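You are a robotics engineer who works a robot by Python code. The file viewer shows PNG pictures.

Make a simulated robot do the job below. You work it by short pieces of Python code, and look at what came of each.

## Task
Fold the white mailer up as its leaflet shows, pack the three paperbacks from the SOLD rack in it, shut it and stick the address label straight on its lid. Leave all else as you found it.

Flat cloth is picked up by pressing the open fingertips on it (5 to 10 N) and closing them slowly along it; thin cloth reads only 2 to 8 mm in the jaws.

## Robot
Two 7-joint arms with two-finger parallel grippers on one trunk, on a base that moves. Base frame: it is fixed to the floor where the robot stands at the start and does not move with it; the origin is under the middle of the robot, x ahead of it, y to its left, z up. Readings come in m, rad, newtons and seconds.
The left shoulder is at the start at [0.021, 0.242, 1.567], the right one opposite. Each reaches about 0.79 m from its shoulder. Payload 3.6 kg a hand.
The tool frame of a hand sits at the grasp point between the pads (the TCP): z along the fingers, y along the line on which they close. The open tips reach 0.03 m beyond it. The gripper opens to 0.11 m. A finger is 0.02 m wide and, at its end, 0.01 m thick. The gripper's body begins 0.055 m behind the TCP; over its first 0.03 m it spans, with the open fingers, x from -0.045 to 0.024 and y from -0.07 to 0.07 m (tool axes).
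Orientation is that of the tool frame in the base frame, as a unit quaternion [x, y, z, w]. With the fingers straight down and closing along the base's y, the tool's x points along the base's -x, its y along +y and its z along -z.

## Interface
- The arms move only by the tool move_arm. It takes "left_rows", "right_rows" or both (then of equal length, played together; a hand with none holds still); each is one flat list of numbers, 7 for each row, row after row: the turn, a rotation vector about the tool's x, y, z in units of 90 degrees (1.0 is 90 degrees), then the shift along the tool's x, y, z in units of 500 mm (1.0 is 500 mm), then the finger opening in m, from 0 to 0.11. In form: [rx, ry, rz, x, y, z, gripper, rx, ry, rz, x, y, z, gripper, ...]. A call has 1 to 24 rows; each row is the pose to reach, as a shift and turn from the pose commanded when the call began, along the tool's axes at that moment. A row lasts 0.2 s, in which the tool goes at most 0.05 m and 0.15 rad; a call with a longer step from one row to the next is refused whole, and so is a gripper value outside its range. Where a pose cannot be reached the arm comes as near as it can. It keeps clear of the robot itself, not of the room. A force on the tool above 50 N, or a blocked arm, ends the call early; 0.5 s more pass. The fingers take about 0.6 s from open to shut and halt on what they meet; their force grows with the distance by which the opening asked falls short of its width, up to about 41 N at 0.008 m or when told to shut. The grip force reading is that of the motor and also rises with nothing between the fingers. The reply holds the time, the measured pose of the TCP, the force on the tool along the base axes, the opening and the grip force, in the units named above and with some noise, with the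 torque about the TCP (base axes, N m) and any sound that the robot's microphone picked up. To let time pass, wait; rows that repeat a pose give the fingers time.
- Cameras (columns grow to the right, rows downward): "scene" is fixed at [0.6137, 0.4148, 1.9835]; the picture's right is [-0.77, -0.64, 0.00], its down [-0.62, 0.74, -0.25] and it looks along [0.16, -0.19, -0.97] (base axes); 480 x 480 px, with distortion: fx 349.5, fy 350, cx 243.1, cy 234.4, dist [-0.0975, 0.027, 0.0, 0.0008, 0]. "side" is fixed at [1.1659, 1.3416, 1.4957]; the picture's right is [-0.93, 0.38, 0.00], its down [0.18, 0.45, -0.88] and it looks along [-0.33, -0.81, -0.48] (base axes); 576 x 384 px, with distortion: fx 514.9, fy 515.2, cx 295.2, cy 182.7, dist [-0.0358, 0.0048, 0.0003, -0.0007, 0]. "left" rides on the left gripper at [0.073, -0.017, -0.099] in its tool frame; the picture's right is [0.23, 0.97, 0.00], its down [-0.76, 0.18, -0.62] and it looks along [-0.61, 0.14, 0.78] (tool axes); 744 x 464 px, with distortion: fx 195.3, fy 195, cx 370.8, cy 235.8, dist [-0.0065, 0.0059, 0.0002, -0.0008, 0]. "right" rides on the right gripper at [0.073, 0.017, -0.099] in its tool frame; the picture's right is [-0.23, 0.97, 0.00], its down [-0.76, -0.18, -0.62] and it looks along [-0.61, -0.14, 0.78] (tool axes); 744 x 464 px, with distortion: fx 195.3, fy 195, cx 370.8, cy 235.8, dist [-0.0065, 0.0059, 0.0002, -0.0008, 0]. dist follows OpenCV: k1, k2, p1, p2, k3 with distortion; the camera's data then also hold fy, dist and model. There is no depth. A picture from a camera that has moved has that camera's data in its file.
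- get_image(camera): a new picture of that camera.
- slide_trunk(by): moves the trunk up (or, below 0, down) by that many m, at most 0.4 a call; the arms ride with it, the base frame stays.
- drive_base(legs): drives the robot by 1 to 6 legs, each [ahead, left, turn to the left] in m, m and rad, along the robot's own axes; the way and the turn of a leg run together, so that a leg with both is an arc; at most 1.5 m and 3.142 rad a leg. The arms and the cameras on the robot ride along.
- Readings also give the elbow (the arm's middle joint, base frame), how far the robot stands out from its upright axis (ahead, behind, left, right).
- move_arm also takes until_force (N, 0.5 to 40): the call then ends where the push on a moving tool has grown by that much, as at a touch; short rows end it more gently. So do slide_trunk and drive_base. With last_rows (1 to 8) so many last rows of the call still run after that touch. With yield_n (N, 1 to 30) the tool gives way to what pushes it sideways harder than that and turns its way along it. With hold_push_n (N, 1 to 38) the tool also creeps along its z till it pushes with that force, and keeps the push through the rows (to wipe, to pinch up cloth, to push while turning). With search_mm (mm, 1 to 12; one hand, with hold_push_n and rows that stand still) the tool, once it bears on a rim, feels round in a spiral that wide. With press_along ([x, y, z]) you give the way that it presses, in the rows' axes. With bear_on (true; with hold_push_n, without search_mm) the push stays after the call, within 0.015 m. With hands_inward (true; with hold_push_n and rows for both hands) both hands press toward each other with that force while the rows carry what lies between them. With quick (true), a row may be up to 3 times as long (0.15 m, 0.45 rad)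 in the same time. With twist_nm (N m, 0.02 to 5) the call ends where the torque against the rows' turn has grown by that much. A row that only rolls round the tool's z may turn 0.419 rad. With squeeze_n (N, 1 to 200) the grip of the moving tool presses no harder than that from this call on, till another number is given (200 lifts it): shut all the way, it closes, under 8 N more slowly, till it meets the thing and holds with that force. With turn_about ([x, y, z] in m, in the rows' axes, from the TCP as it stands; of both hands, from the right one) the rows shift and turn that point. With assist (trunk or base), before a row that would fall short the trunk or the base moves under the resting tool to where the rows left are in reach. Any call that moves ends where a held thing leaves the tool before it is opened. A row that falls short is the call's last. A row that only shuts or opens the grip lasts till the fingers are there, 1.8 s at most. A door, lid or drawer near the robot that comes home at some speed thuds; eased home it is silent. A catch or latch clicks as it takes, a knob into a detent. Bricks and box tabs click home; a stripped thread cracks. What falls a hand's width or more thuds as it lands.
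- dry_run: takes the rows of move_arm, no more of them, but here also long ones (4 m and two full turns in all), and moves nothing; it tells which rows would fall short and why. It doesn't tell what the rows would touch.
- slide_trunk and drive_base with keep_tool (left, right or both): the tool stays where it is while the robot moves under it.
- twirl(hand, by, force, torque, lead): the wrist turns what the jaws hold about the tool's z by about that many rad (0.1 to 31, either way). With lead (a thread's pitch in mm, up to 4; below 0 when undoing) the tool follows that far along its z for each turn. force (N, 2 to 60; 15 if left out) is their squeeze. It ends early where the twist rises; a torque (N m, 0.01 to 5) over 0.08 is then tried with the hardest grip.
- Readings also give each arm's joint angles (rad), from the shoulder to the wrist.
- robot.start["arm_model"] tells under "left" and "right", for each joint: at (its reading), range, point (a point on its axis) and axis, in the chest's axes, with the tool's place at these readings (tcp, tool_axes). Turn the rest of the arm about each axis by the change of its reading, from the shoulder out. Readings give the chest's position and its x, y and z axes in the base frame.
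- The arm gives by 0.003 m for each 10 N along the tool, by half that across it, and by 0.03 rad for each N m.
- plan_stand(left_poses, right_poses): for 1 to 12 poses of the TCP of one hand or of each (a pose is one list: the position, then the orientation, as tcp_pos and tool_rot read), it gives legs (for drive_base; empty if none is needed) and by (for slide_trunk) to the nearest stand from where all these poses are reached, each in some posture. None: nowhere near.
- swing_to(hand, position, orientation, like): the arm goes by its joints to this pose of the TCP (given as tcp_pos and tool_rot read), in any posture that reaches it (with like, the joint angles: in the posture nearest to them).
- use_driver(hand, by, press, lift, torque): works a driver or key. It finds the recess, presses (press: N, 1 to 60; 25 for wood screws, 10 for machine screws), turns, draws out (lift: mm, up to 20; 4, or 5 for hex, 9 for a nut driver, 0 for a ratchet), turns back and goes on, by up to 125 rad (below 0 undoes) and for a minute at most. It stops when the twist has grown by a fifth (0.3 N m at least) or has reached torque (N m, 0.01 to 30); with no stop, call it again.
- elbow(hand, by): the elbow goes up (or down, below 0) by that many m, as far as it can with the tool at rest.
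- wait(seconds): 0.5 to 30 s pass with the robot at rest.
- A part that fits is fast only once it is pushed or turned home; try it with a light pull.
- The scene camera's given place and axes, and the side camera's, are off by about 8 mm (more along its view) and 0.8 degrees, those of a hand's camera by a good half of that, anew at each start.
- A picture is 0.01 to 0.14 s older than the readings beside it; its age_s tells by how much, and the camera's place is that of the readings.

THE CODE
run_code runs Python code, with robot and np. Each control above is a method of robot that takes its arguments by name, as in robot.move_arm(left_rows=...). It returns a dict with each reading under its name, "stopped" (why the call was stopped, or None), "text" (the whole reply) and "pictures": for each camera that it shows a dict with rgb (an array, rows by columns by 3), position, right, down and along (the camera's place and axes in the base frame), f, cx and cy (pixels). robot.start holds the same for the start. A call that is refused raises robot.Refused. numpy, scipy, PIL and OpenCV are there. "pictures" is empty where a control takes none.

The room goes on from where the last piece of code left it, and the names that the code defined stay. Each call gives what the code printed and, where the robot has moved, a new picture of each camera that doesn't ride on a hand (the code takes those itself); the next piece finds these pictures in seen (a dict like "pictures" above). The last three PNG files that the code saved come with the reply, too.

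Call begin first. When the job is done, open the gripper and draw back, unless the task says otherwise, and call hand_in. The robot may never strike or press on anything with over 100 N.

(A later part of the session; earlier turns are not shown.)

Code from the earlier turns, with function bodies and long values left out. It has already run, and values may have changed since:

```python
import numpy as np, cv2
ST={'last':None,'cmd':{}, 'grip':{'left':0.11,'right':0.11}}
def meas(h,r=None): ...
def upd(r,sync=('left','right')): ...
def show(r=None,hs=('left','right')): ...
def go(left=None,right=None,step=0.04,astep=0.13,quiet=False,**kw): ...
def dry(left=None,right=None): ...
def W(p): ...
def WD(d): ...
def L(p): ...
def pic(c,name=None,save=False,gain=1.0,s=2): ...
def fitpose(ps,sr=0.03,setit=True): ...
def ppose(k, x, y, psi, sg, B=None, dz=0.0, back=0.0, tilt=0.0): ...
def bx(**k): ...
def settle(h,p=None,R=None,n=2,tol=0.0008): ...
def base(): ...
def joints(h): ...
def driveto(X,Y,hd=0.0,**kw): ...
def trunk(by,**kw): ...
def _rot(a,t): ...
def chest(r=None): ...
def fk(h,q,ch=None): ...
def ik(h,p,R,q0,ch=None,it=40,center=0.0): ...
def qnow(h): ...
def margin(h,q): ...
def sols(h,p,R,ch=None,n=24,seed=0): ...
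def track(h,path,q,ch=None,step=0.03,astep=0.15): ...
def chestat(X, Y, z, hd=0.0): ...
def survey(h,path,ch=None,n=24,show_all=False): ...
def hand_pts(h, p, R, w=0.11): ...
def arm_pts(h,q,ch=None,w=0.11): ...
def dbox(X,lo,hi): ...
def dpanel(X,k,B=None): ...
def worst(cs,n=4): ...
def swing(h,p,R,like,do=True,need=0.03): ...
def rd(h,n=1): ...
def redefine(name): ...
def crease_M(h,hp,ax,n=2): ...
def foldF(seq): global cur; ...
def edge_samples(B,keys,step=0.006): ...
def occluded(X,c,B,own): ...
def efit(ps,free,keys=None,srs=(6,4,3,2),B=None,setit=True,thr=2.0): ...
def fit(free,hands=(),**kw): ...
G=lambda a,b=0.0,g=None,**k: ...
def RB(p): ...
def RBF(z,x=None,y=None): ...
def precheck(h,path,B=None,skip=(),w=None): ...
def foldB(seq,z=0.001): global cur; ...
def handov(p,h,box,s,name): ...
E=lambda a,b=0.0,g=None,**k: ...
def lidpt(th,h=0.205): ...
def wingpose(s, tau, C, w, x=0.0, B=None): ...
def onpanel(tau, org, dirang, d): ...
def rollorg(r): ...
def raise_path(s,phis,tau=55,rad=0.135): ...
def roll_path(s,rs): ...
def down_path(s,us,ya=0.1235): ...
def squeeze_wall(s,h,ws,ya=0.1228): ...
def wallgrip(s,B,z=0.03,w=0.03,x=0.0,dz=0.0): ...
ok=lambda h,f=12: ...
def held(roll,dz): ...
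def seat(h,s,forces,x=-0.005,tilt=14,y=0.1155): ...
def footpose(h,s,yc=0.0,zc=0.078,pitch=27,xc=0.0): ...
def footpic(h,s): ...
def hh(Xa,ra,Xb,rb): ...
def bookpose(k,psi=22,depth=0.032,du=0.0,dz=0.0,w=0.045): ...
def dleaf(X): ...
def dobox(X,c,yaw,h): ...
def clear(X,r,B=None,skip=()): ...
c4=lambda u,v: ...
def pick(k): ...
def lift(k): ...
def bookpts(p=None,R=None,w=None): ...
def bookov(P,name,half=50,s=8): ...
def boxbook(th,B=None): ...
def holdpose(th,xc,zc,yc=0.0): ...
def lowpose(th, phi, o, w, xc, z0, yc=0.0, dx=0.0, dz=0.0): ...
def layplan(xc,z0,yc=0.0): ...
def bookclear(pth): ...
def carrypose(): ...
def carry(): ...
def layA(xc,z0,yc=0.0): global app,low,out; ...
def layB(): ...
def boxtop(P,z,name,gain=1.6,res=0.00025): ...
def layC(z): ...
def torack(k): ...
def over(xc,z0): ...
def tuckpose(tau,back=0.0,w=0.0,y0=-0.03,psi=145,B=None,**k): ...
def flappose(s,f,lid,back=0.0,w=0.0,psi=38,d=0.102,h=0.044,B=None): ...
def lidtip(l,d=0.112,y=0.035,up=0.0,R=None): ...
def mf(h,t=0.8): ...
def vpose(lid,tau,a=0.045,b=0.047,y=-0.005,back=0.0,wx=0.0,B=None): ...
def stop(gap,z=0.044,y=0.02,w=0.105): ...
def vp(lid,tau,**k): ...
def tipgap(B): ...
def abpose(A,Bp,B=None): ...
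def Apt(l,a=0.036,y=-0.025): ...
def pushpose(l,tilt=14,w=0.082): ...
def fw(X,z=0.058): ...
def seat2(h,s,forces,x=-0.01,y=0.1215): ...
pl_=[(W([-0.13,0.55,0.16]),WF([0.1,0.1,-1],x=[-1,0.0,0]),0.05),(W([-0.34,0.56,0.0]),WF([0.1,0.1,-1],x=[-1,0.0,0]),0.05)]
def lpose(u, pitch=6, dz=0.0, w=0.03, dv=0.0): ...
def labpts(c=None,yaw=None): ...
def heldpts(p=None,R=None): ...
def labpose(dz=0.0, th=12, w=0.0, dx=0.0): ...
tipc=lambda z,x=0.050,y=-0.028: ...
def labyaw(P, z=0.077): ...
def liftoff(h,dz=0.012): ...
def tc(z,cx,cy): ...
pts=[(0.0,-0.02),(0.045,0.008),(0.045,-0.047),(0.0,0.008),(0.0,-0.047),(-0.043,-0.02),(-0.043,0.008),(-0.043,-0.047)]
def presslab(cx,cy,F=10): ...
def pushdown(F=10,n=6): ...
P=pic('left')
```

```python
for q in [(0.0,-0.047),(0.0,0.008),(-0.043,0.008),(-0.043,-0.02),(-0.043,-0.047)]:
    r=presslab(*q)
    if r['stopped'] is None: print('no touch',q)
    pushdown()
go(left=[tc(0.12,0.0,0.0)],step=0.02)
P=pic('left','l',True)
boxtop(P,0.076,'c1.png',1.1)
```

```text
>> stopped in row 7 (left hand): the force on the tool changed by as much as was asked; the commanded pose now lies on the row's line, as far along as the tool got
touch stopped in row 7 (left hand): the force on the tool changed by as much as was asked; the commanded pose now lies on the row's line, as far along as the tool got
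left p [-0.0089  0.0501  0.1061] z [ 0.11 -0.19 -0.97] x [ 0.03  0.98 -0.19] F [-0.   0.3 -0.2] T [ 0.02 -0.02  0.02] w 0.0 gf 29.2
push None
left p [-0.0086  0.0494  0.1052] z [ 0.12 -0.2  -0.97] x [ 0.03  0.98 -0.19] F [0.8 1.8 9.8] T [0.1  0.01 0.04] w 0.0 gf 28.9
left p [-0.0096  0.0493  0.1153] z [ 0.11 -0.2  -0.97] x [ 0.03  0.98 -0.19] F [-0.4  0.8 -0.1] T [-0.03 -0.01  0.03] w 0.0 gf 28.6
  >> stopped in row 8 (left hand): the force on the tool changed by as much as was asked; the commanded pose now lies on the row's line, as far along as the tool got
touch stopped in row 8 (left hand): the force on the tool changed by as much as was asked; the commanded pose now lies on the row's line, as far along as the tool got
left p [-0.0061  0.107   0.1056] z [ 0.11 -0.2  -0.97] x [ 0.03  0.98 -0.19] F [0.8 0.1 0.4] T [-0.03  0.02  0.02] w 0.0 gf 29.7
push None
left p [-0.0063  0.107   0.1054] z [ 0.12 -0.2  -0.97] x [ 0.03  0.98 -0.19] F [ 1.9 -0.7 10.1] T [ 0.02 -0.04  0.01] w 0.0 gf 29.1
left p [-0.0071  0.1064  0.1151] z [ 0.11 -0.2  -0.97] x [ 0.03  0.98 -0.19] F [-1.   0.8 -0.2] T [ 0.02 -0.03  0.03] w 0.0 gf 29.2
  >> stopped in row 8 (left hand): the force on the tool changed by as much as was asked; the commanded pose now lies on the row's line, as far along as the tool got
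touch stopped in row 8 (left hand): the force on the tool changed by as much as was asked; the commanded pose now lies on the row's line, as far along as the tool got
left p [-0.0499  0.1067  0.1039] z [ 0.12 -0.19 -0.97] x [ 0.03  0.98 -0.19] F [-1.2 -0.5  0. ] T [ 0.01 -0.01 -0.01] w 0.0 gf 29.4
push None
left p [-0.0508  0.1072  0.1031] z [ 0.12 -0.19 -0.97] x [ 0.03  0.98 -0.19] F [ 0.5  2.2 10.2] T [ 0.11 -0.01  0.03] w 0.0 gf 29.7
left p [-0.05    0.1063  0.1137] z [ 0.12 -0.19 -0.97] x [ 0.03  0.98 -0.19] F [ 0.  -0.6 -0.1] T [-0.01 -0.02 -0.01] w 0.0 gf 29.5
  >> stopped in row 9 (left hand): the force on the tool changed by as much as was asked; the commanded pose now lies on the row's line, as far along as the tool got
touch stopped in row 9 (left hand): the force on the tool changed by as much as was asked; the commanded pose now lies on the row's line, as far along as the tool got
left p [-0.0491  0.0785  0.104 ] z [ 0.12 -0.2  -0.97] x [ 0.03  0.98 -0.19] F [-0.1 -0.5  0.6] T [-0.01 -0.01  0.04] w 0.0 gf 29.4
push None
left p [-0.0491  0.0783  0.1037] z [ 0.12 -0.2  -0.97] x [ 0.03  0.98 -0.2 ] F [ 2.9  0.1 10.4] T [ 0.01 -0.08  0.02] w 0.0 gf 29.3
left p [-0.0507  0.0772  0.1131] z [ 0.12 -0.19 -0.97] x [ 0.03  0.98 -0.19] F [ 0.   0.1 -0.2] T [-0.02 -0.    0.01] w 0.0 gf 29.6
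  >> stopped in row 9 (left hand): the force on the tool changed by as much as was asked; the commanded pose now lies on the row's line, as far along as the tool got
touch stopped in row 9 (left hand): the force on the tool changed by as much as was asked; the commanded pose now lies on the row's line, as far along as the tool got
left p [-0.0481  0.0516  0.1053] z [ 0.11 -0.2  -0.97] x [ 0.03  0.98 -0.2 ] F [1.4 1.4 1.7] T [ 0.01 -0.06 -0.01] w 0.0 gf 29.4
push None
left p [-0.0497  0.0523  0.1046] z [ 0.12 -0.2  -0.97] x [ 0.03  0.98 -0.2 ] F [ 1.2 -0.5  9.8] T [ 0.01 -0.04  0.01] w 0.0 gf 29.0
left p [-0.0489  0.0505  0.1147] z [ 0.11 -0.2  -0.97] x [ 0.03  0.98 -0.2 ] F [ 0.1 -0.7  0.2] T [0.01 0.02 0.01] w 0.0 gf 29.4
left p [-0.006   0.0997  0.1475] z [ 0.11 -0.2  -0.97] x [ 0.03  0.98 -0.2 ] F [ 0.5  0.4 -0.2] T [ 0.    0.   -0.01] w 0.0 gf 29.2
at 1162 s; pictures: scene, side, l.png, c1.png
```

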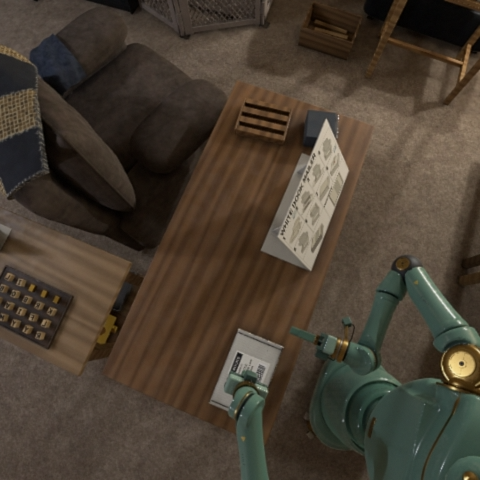

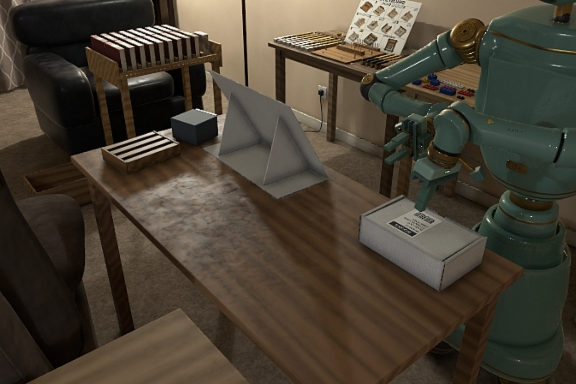

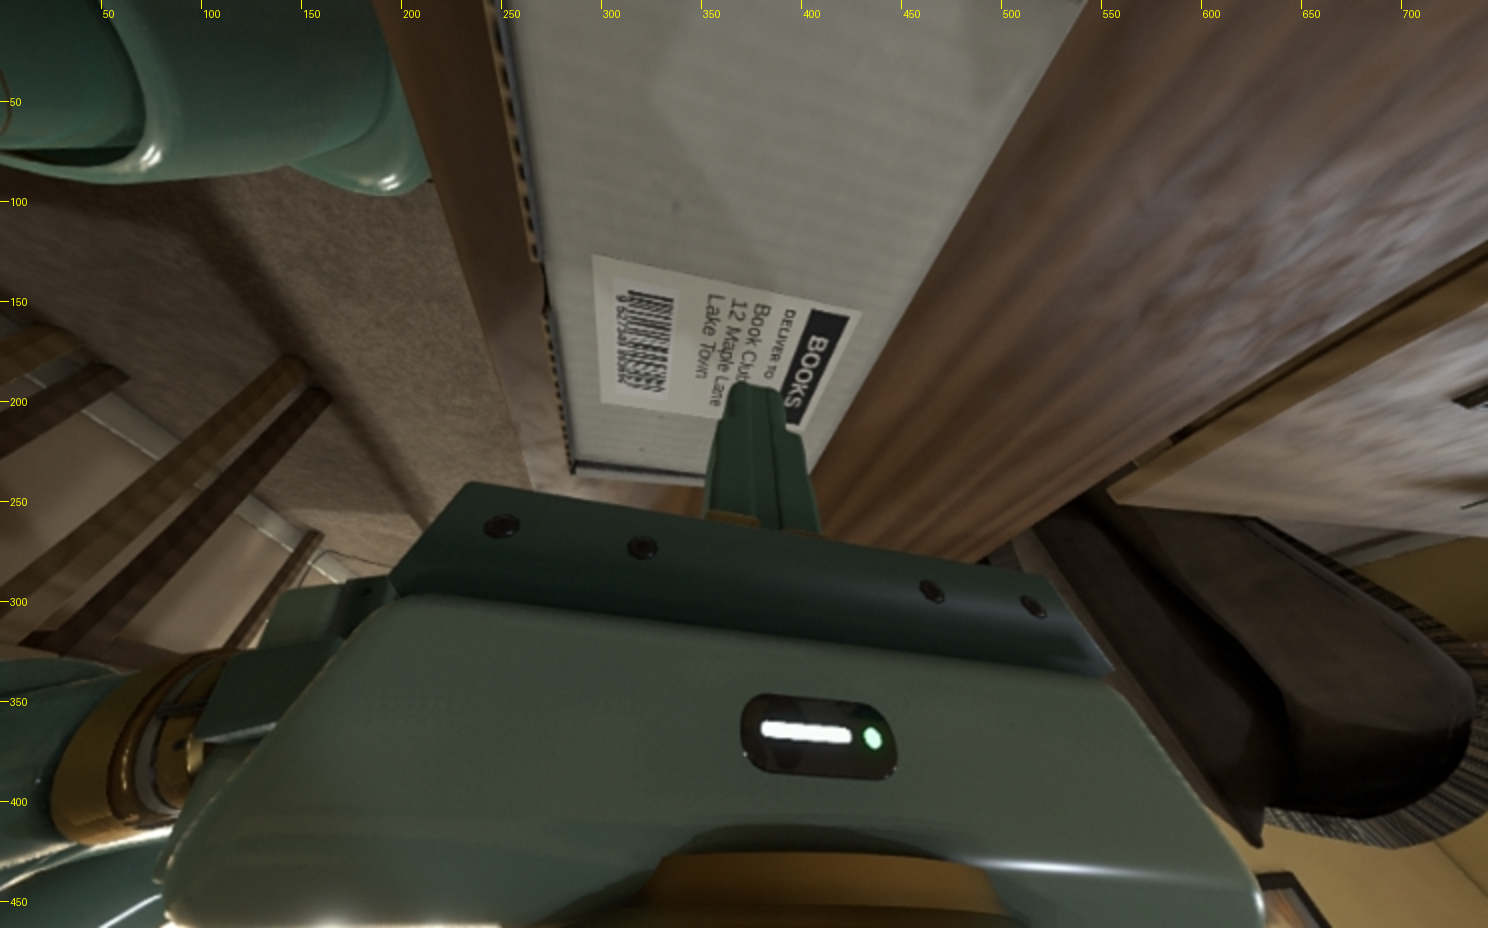

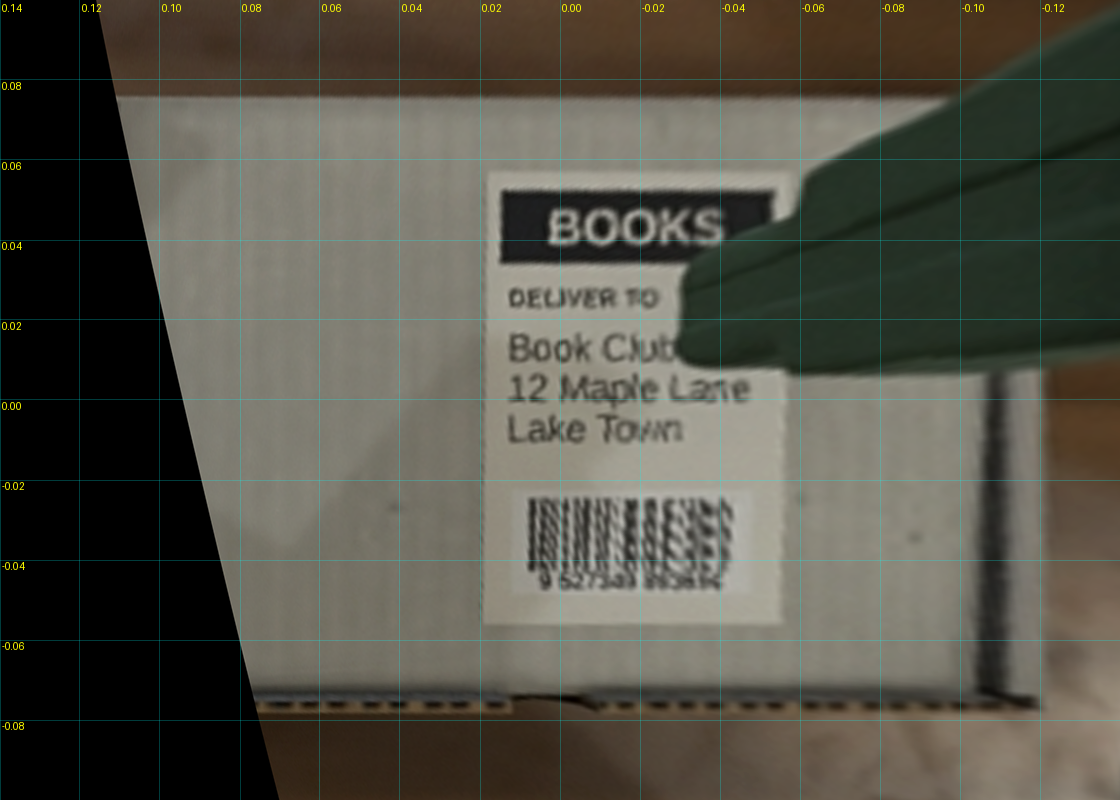

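```python
go(left=[tc(0.12,0.05,-0.03)],step=0.02,quiet=True)
P0=pic('left'); boxtop(P0,0.076,'c0.png',1.1)
r=presslab(0.0,-0.02)
p,R=ST['cmd']['left']
pa=(R.T@np.array([0,0,-1.])).tolist()
r=go(left=[(p,R)]*4,hold_push_n=3,press_along=pa,quiet=True); show(r,('left',))
p,R=ST['cmd']['left']
d=WD([0,1,0])
r=go(left=[(p+d*0.001*k,R) for k in range(1,7)],hold_push_n=3,press_along=pa,quiet=True); show(r,('left',))
liftoff('left',0.014)
go(left=[tc(0.12,0.05,-0.03)],step=0.02,quiet=True)
P1=pic('left'); boxtop(P1,0.076,'c1.png',1.1)
```

```text
>> stopped in row 7 (left hand): the force on the tool changed by as much as was asked; the commanded pose now lies on the row's line, as far along as the tool got
touch stopped in row 7 (left hand): the force on the tool changed by as much as was asked; the commanded pose now lies on the row's line, as far along as the tool got
left p [-0.0079  0.0799  0.106 ] z [ 0.12 -0.19 -0.97] x [ 0.03  0.98 -0.19] F [-0.4 -1.  -0.1] T [-0.   -0.04  0.  ] w 0.0 gf 29.1
left p [-0.0082  0.0793  0.1072] z [ 0.12 -0.19 -0.97] x [ 0.03  0.98 -0.19] F [-0.1 -1.4  3.2] T [-0.04  0.    0.01] w 0.0 gf 28.9
left p [-0.0081  0.0846  0.1057] z [ 0.12 -0.2  -0.97] x [ 0.03  0.98 -0.2 ] F [ 1.4 -3.3  2.7] T [-0.09  0.02  0.  ] w 0.0 gf 29.4
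at 1171 s; pictures: scene, side, c0.png, c1.png
```

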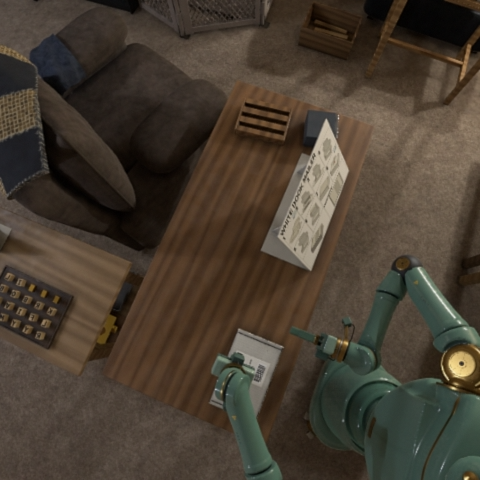

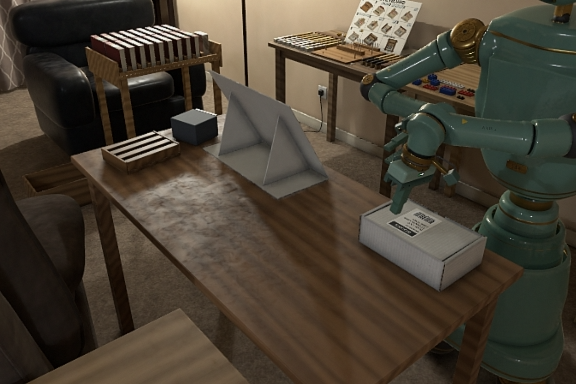

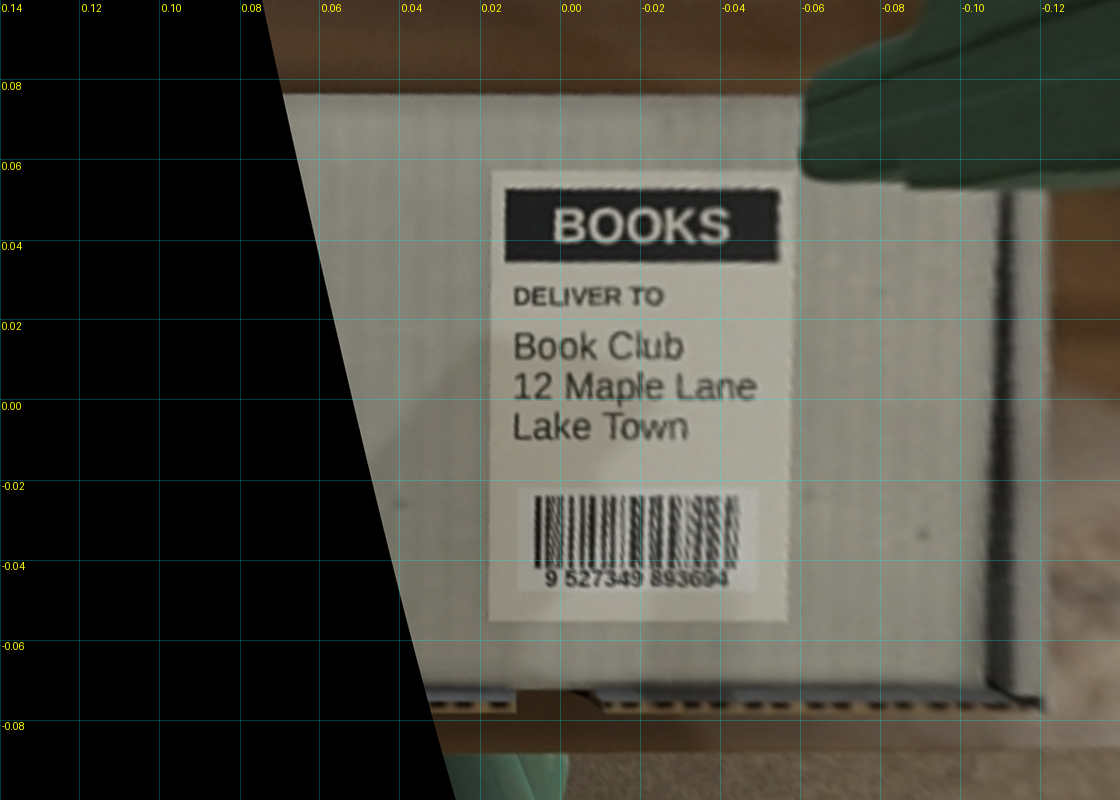

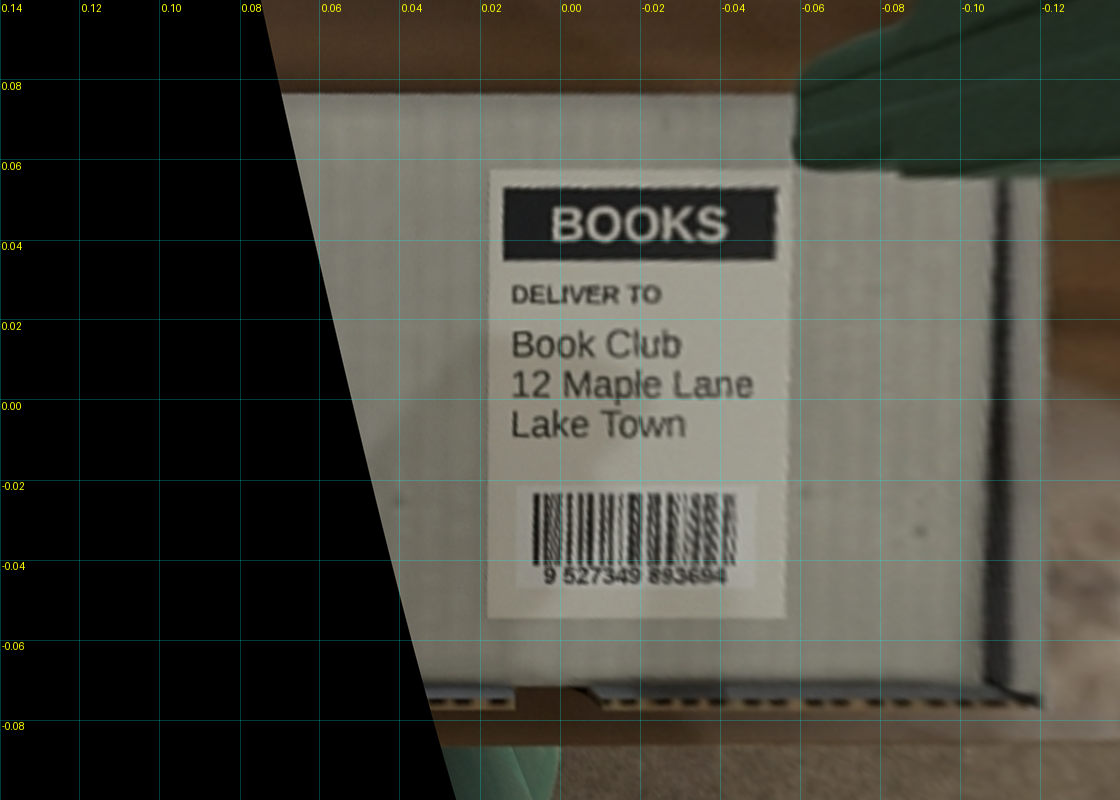

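```python
for a in pl_: print(L(a[0]) if True else a, a[1][:,2], a[2] if len(a)>2 else '')
p,R=ST['cmd']['left']
pl2=[(W([0.02,0.12,0.20]),R,0.03),(W([-0.03,0.30,0.22]),R,0.08)]
dry(left=pl2)
print(precheck('left',pl2))
```

```text
[-0.13  0.55  0.16] [ 0.0636  0.1248 -0.9901] 0.05
[-0.34  0.56  0.  ] [ 0.0636  0.1248 -0.9901] 0.05
dry: every row is in reach
  ik err 0.0 marg 0.36 qend [ 1.58  0.75 -1.25  1.69  2.1  -1.89 -0.09]
  clear [('lid', 0.052), ('B', 0.057), ('books', 0.083), ('dR', 0.095)]
None
at 1171 s; pictures: scene, side
```

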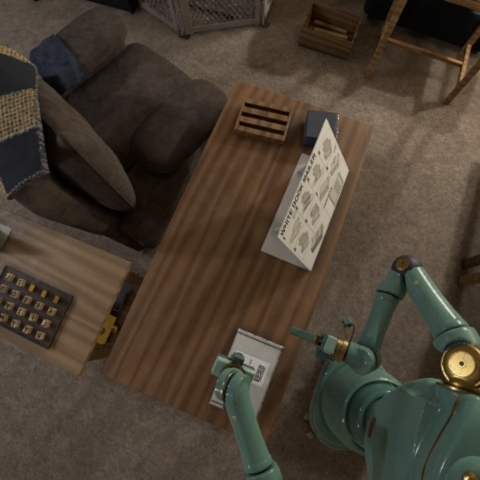

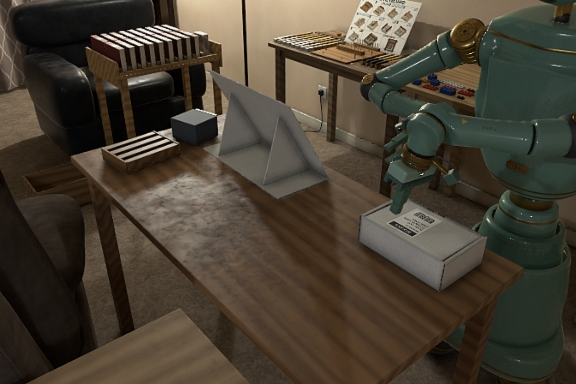

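```python
r=go(left=pl2,step=0.03)
P=pic('left','l',True)
boxtop(P,0.076,'c1.png',1.1)
Q=pic('right','r',True)
try: print(labyaw(P))
except Exception as e: print(e)
```

```text
left p [-0.0307  0.3018  0.218 ] z [ 0.12 -0.2  -0.97] x [ 0.03  0.98 -0.2 ] F [ 0.6 -1.  -0.7] T [ 0.02 -0.02 -0.01] w 0.0799 gf 0.1
((np.float64(0.0741), np.float64(-0.34)), (np.float64(0.0327), np.float64(-0.09)))
at 1174 s; pictures: scene, side, l.png, c1.png, r.png
```

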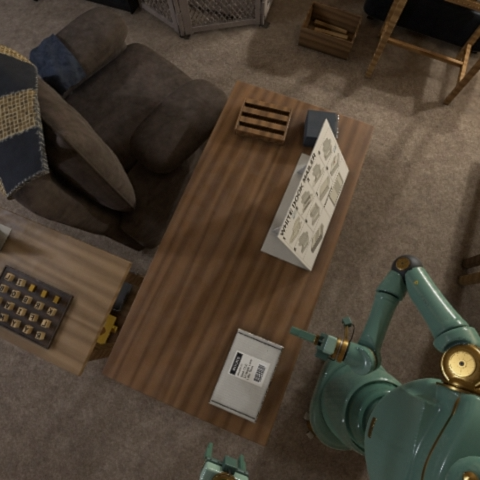

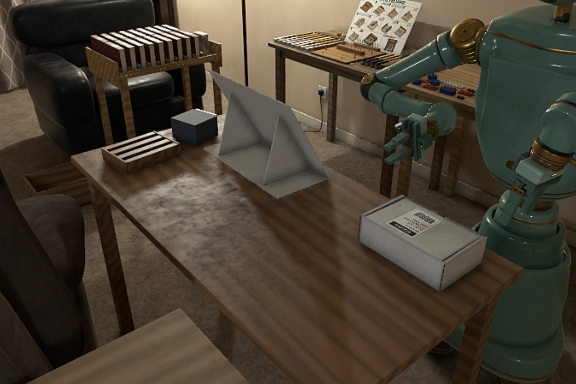

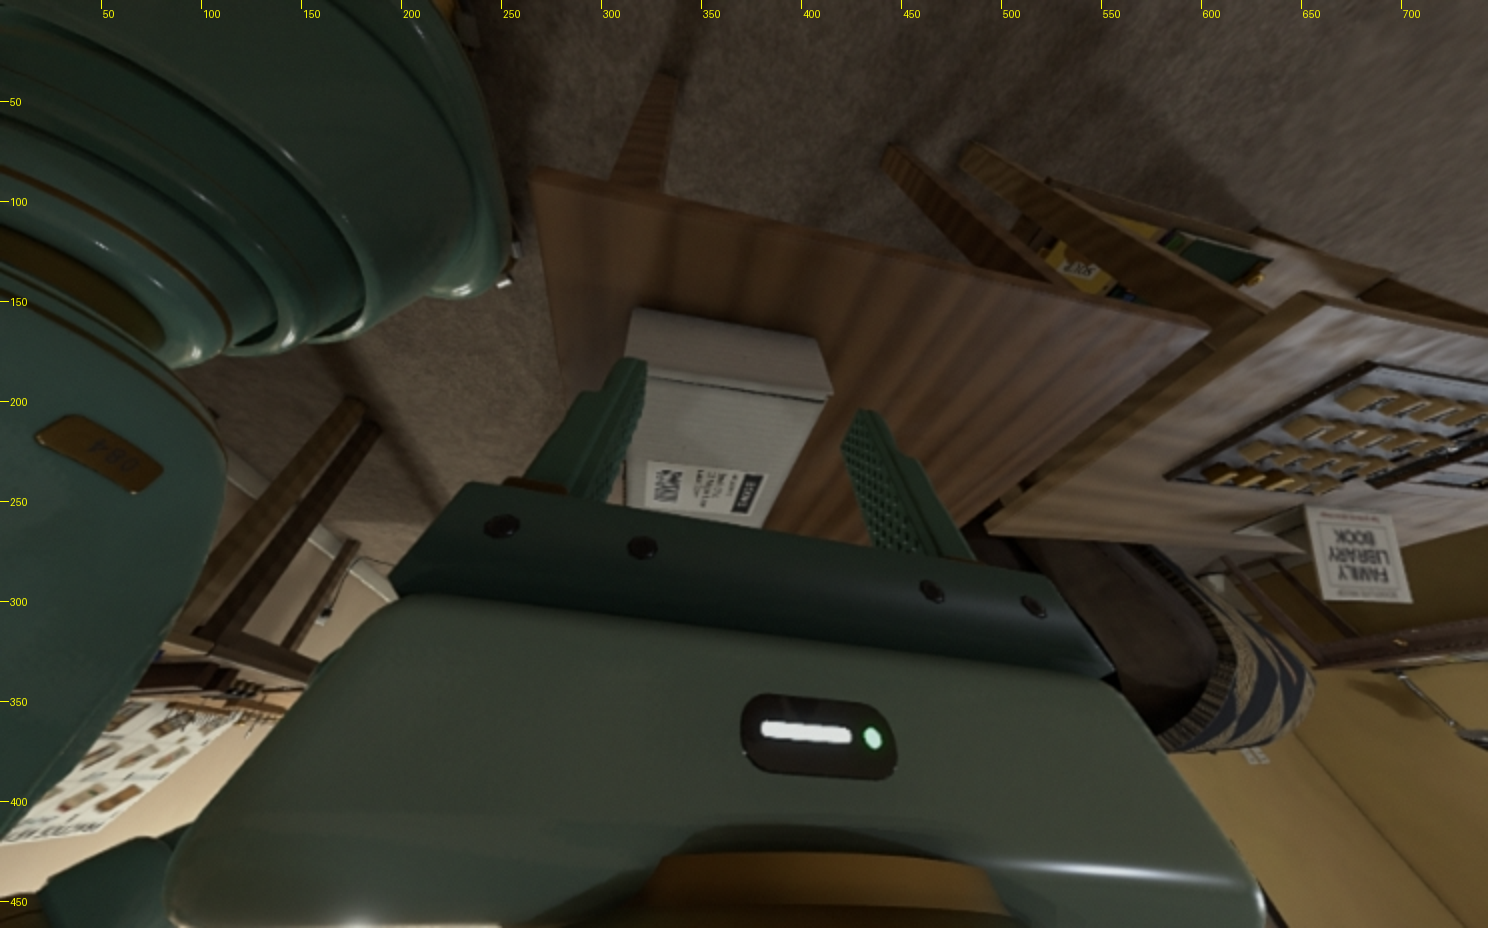

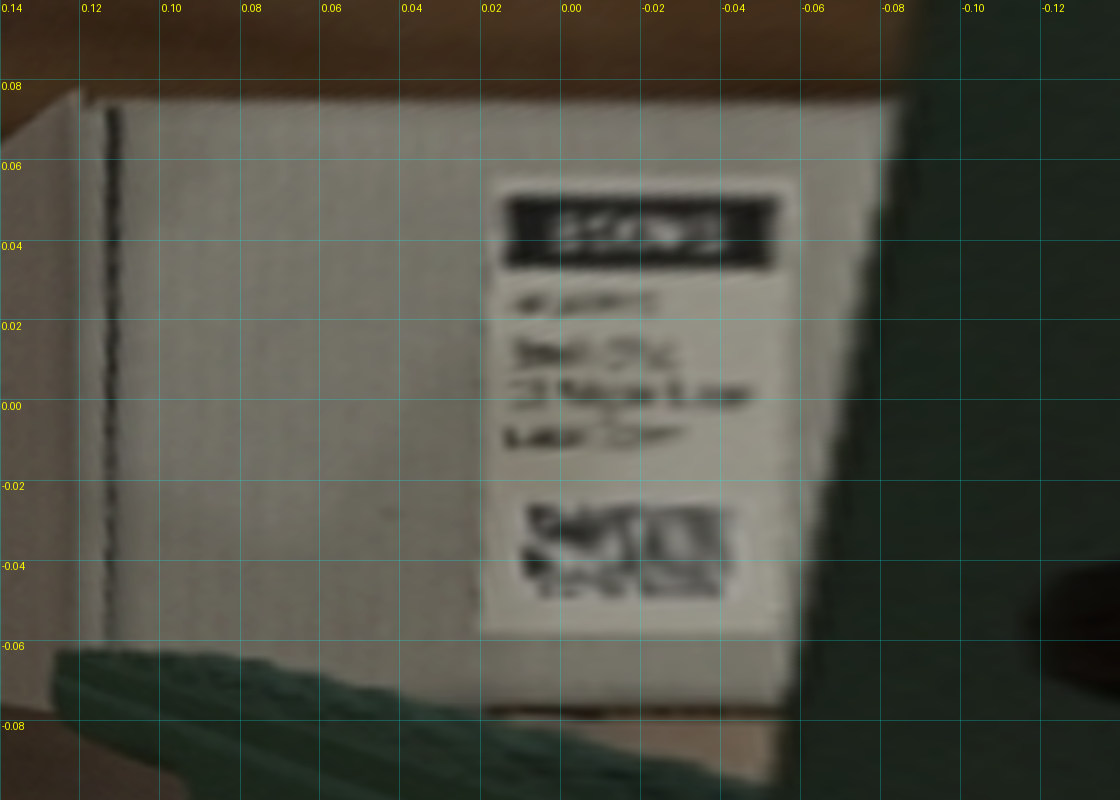

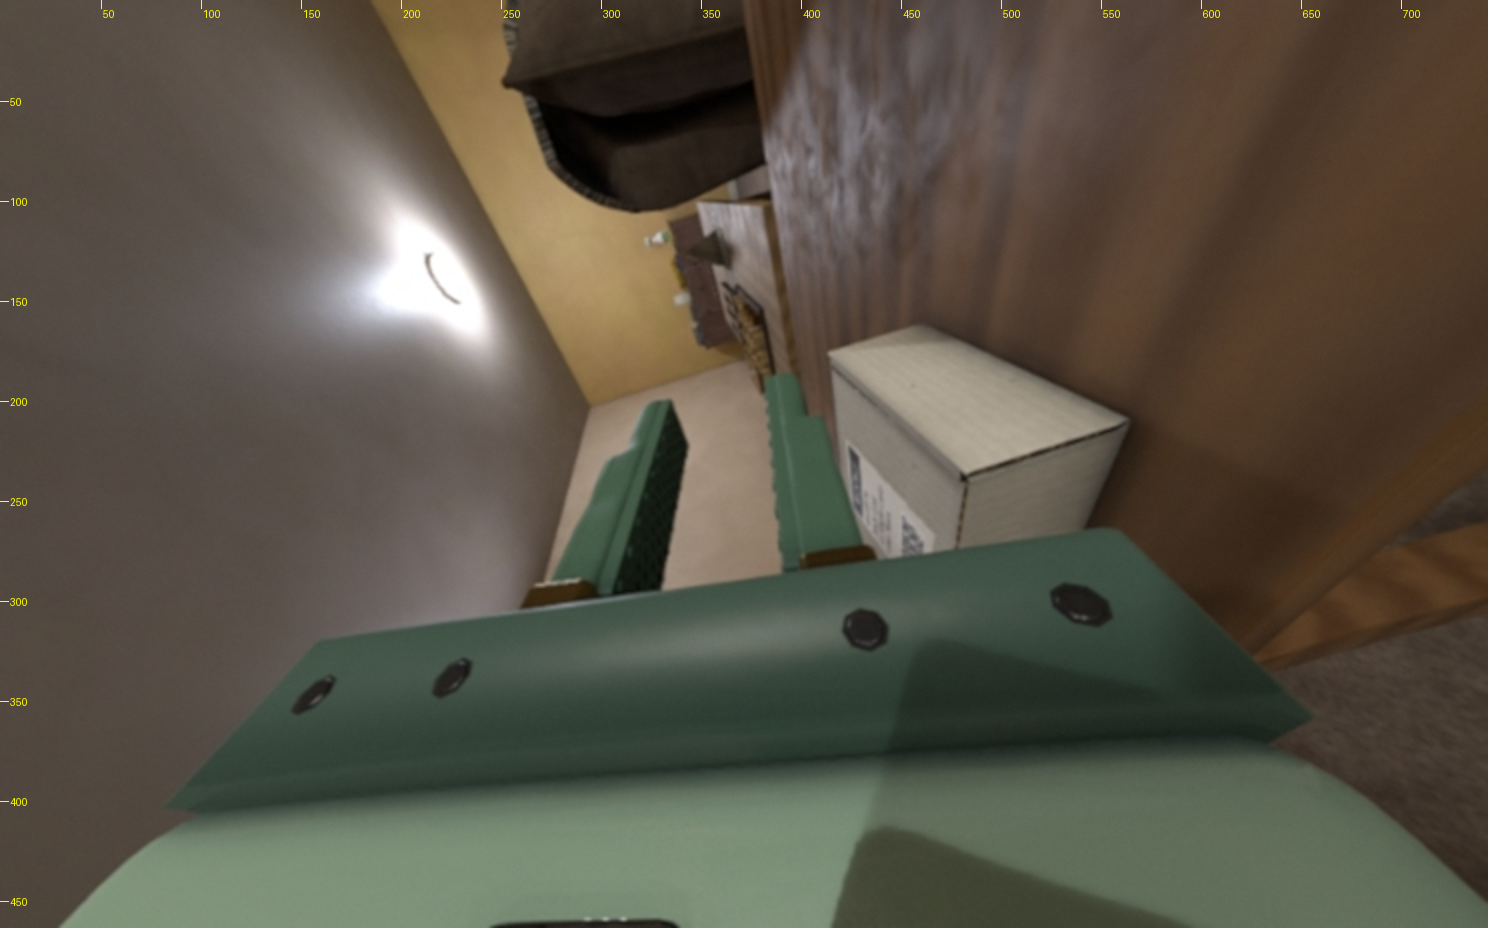

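```python
print('elbow R',L(np.array(ST['last']['right_elbow'])),'elbow L',L(np.array(ST['last']['left_elbow'])))
p,R=ST['cmd']['right']
r=go(right=[(p,R,0.08)]*3)
r=robot.slide_trunk(by=0.15)
print(r['stopped']); upd(r); show(r)
r=robot.wait(seconds=5); upd(r)
print([k for k in r if 'sound' in k or 'heard' in k], r['text'][-300:])
from PIL import Image
a=robot.start['pictures']
S=pic('scene'); D=pic('side')
im=np.concatenate([a['scene']['rgb'],S['rgb']],1)
Image.fromarray(im.astype(np.uint8)).resize((1920,960),Image.LANCZOS).save('cmp1.png')
im=np.concatenate([a['side']['rgb'],D['rgb']],1)
Image.fromarray(im.astype(np.uint8)).resize((2016,672),Image.LANCZOS).save('cmp2.png')
```

```text
elbow R [-0.3428 -0.3646  0.2157] elbow L [-0.2515  0.5399  0.3452]
right p [-0.1109 -0.079   0.1718] z [ 0.98 -0.01 -0.21] x [-0.01 -1.    0.  ] F [ 0.  -0.2 -0.1] T [ 0.02  0.   -0.02] w 0.08 gf 0.1
None
left p [-0.0307  0.3022  0.3691] z [ 0.11 -0.2  -0.97] x [ 0.03  0.98 -0.2 ] F [-0.1  0.3  0.3] T [-0.04  0.01  0.01] w 0.0799 gf 0.0
right p [-0.1109 -0.0786  0.32  ] z [ 0.98 -0.01 -0.2 ] x [-0.01 -1.   -0.  ] F [-0.1 -0.6 -0.1] T [-0.04  0.01  0.02] w 0.08 gf 0.2
[] 5]
right_elbow: [0.2371, 0.0104, 1.0441]
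trunk travel left (down, up): [-0.41, 0.353]
robot x, y, heading: [-0.017, 0.3634, 0.33]
stands out: [0.602, 0.295, 0.487, 0.49]
chest position: [0.0111, 0.3717, 1.2955]
chest axes: [[0.9449, 0.3202, -0.0678], [-0.3209, 0.9471, 0.0], [0.0642, 0.0218, 0.9977]]
at 1182 s; pictures: scene, side, cmp1.png
```

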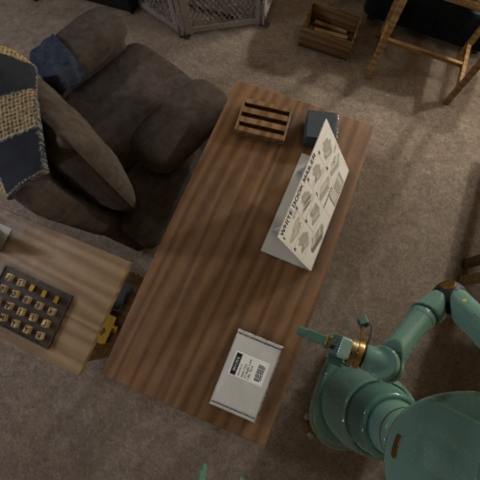

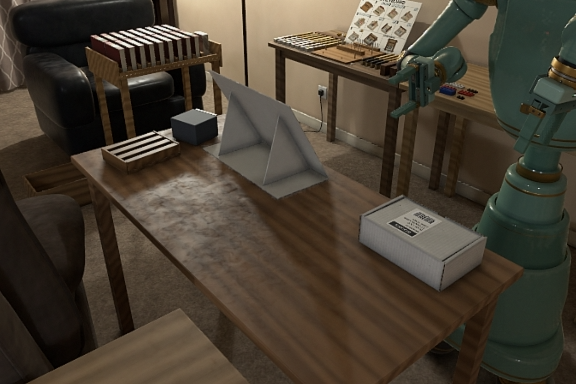

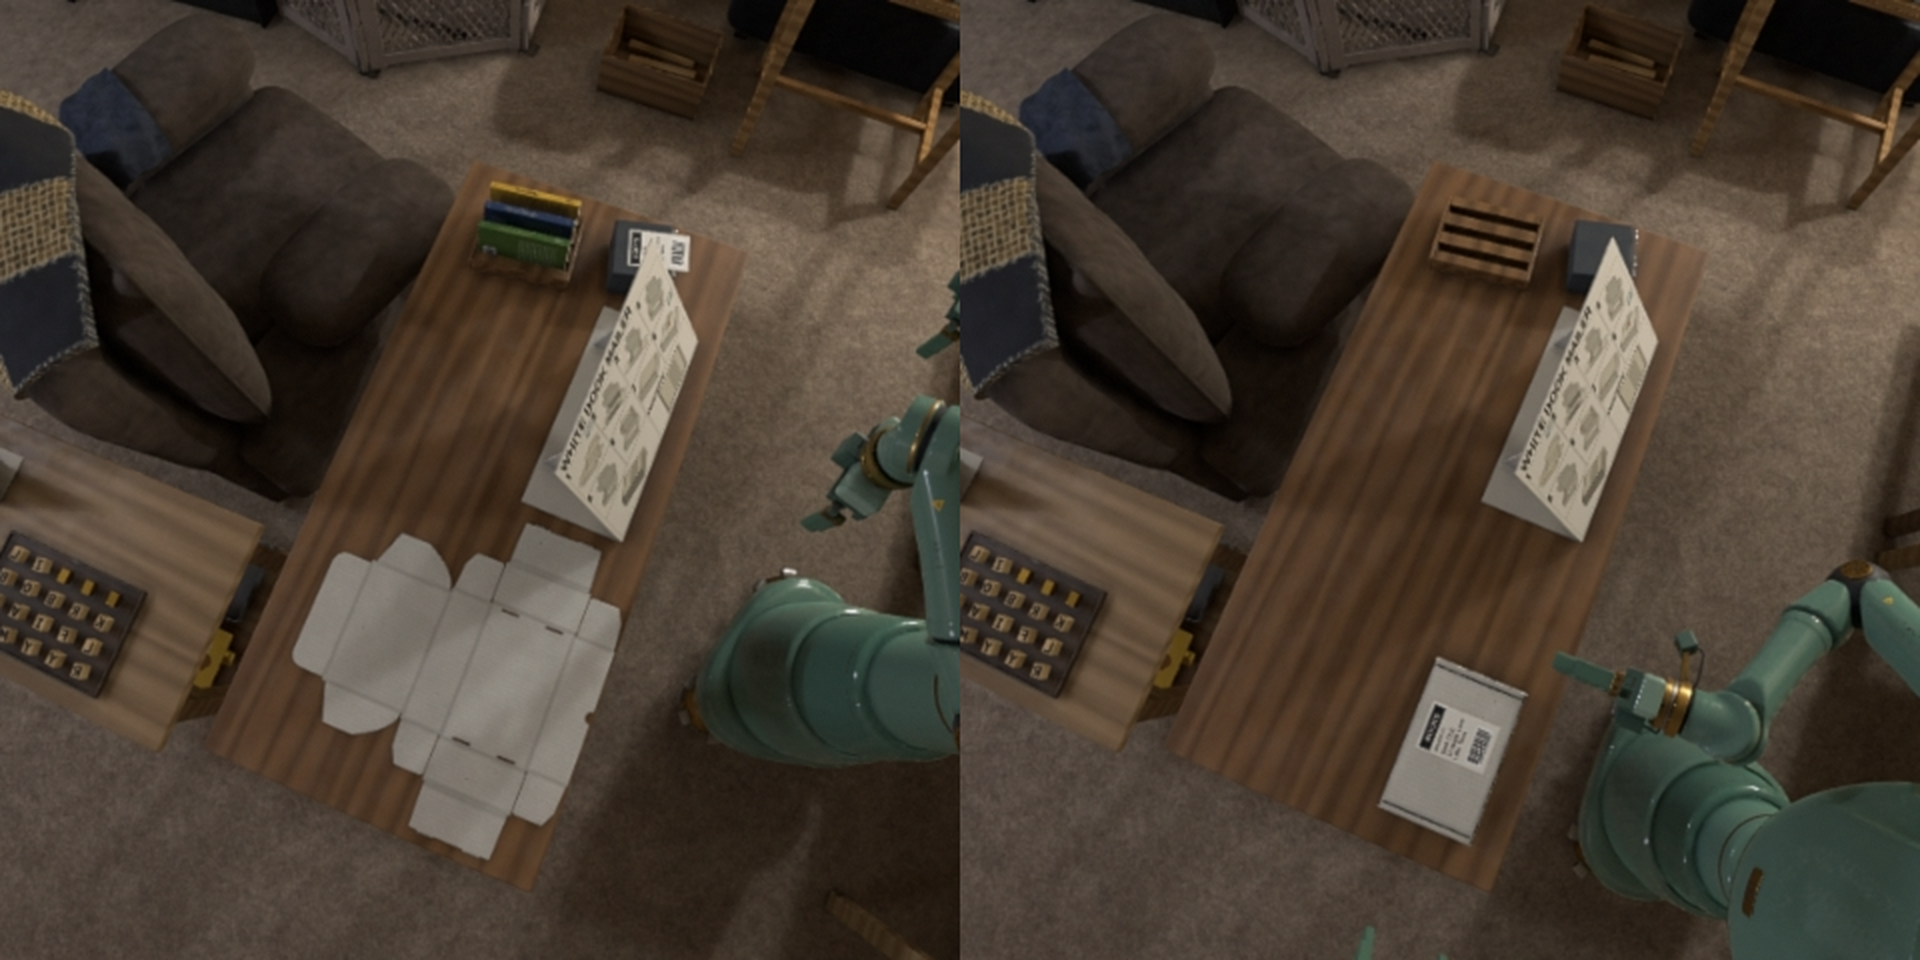

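```python
im=np.concatenate([a['side']['rgb'],D['rgb']],1)
Image.fromarray(im.astype(np.uint8)).resize((1728,576),Image.LANCZOS).save('cmp2.png')
Image.fromarray(D['rgb'][180:305,340:510].astype(np.uint8)).resize((1190,875),Image.LANCZOS).save('z.png')
```

```text
at 1182 s; pictures: cmp2.png, z.png
```

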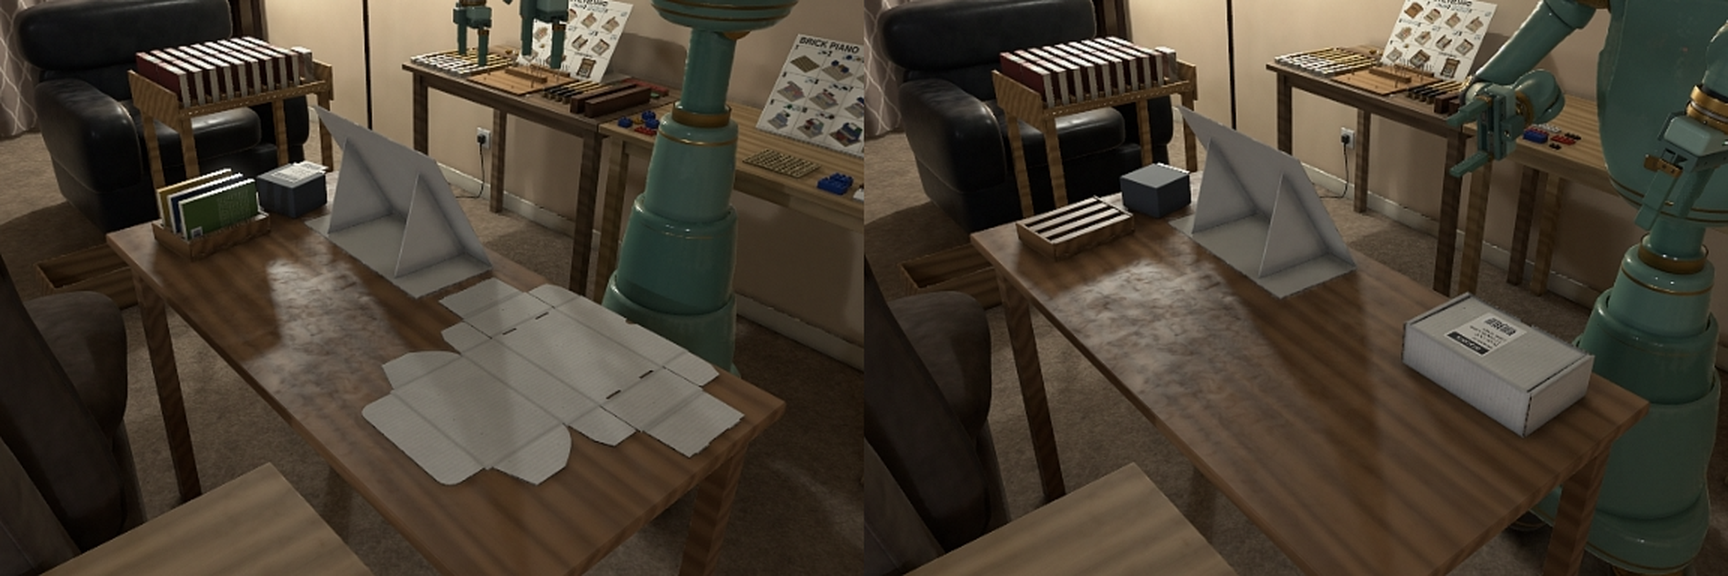

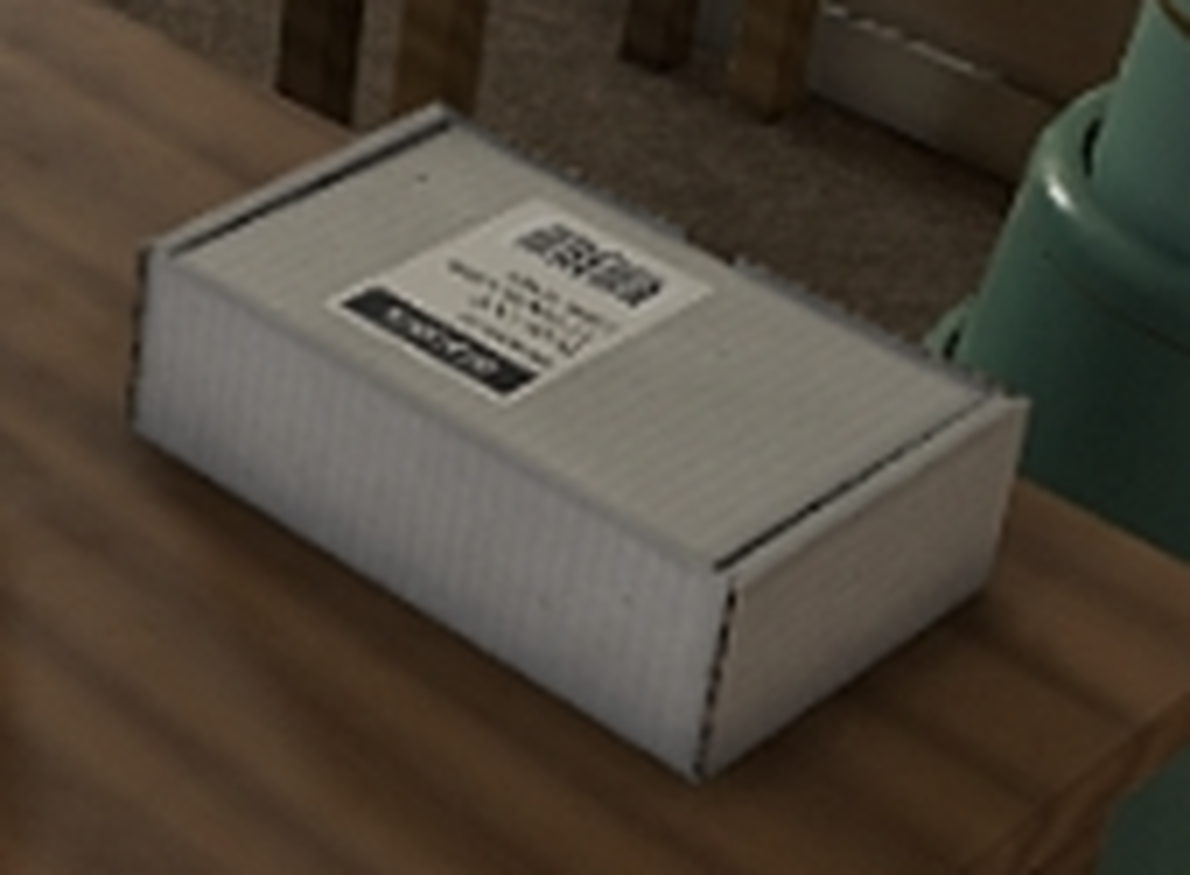

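Request:
hand_in()

```text
Handed in.
```

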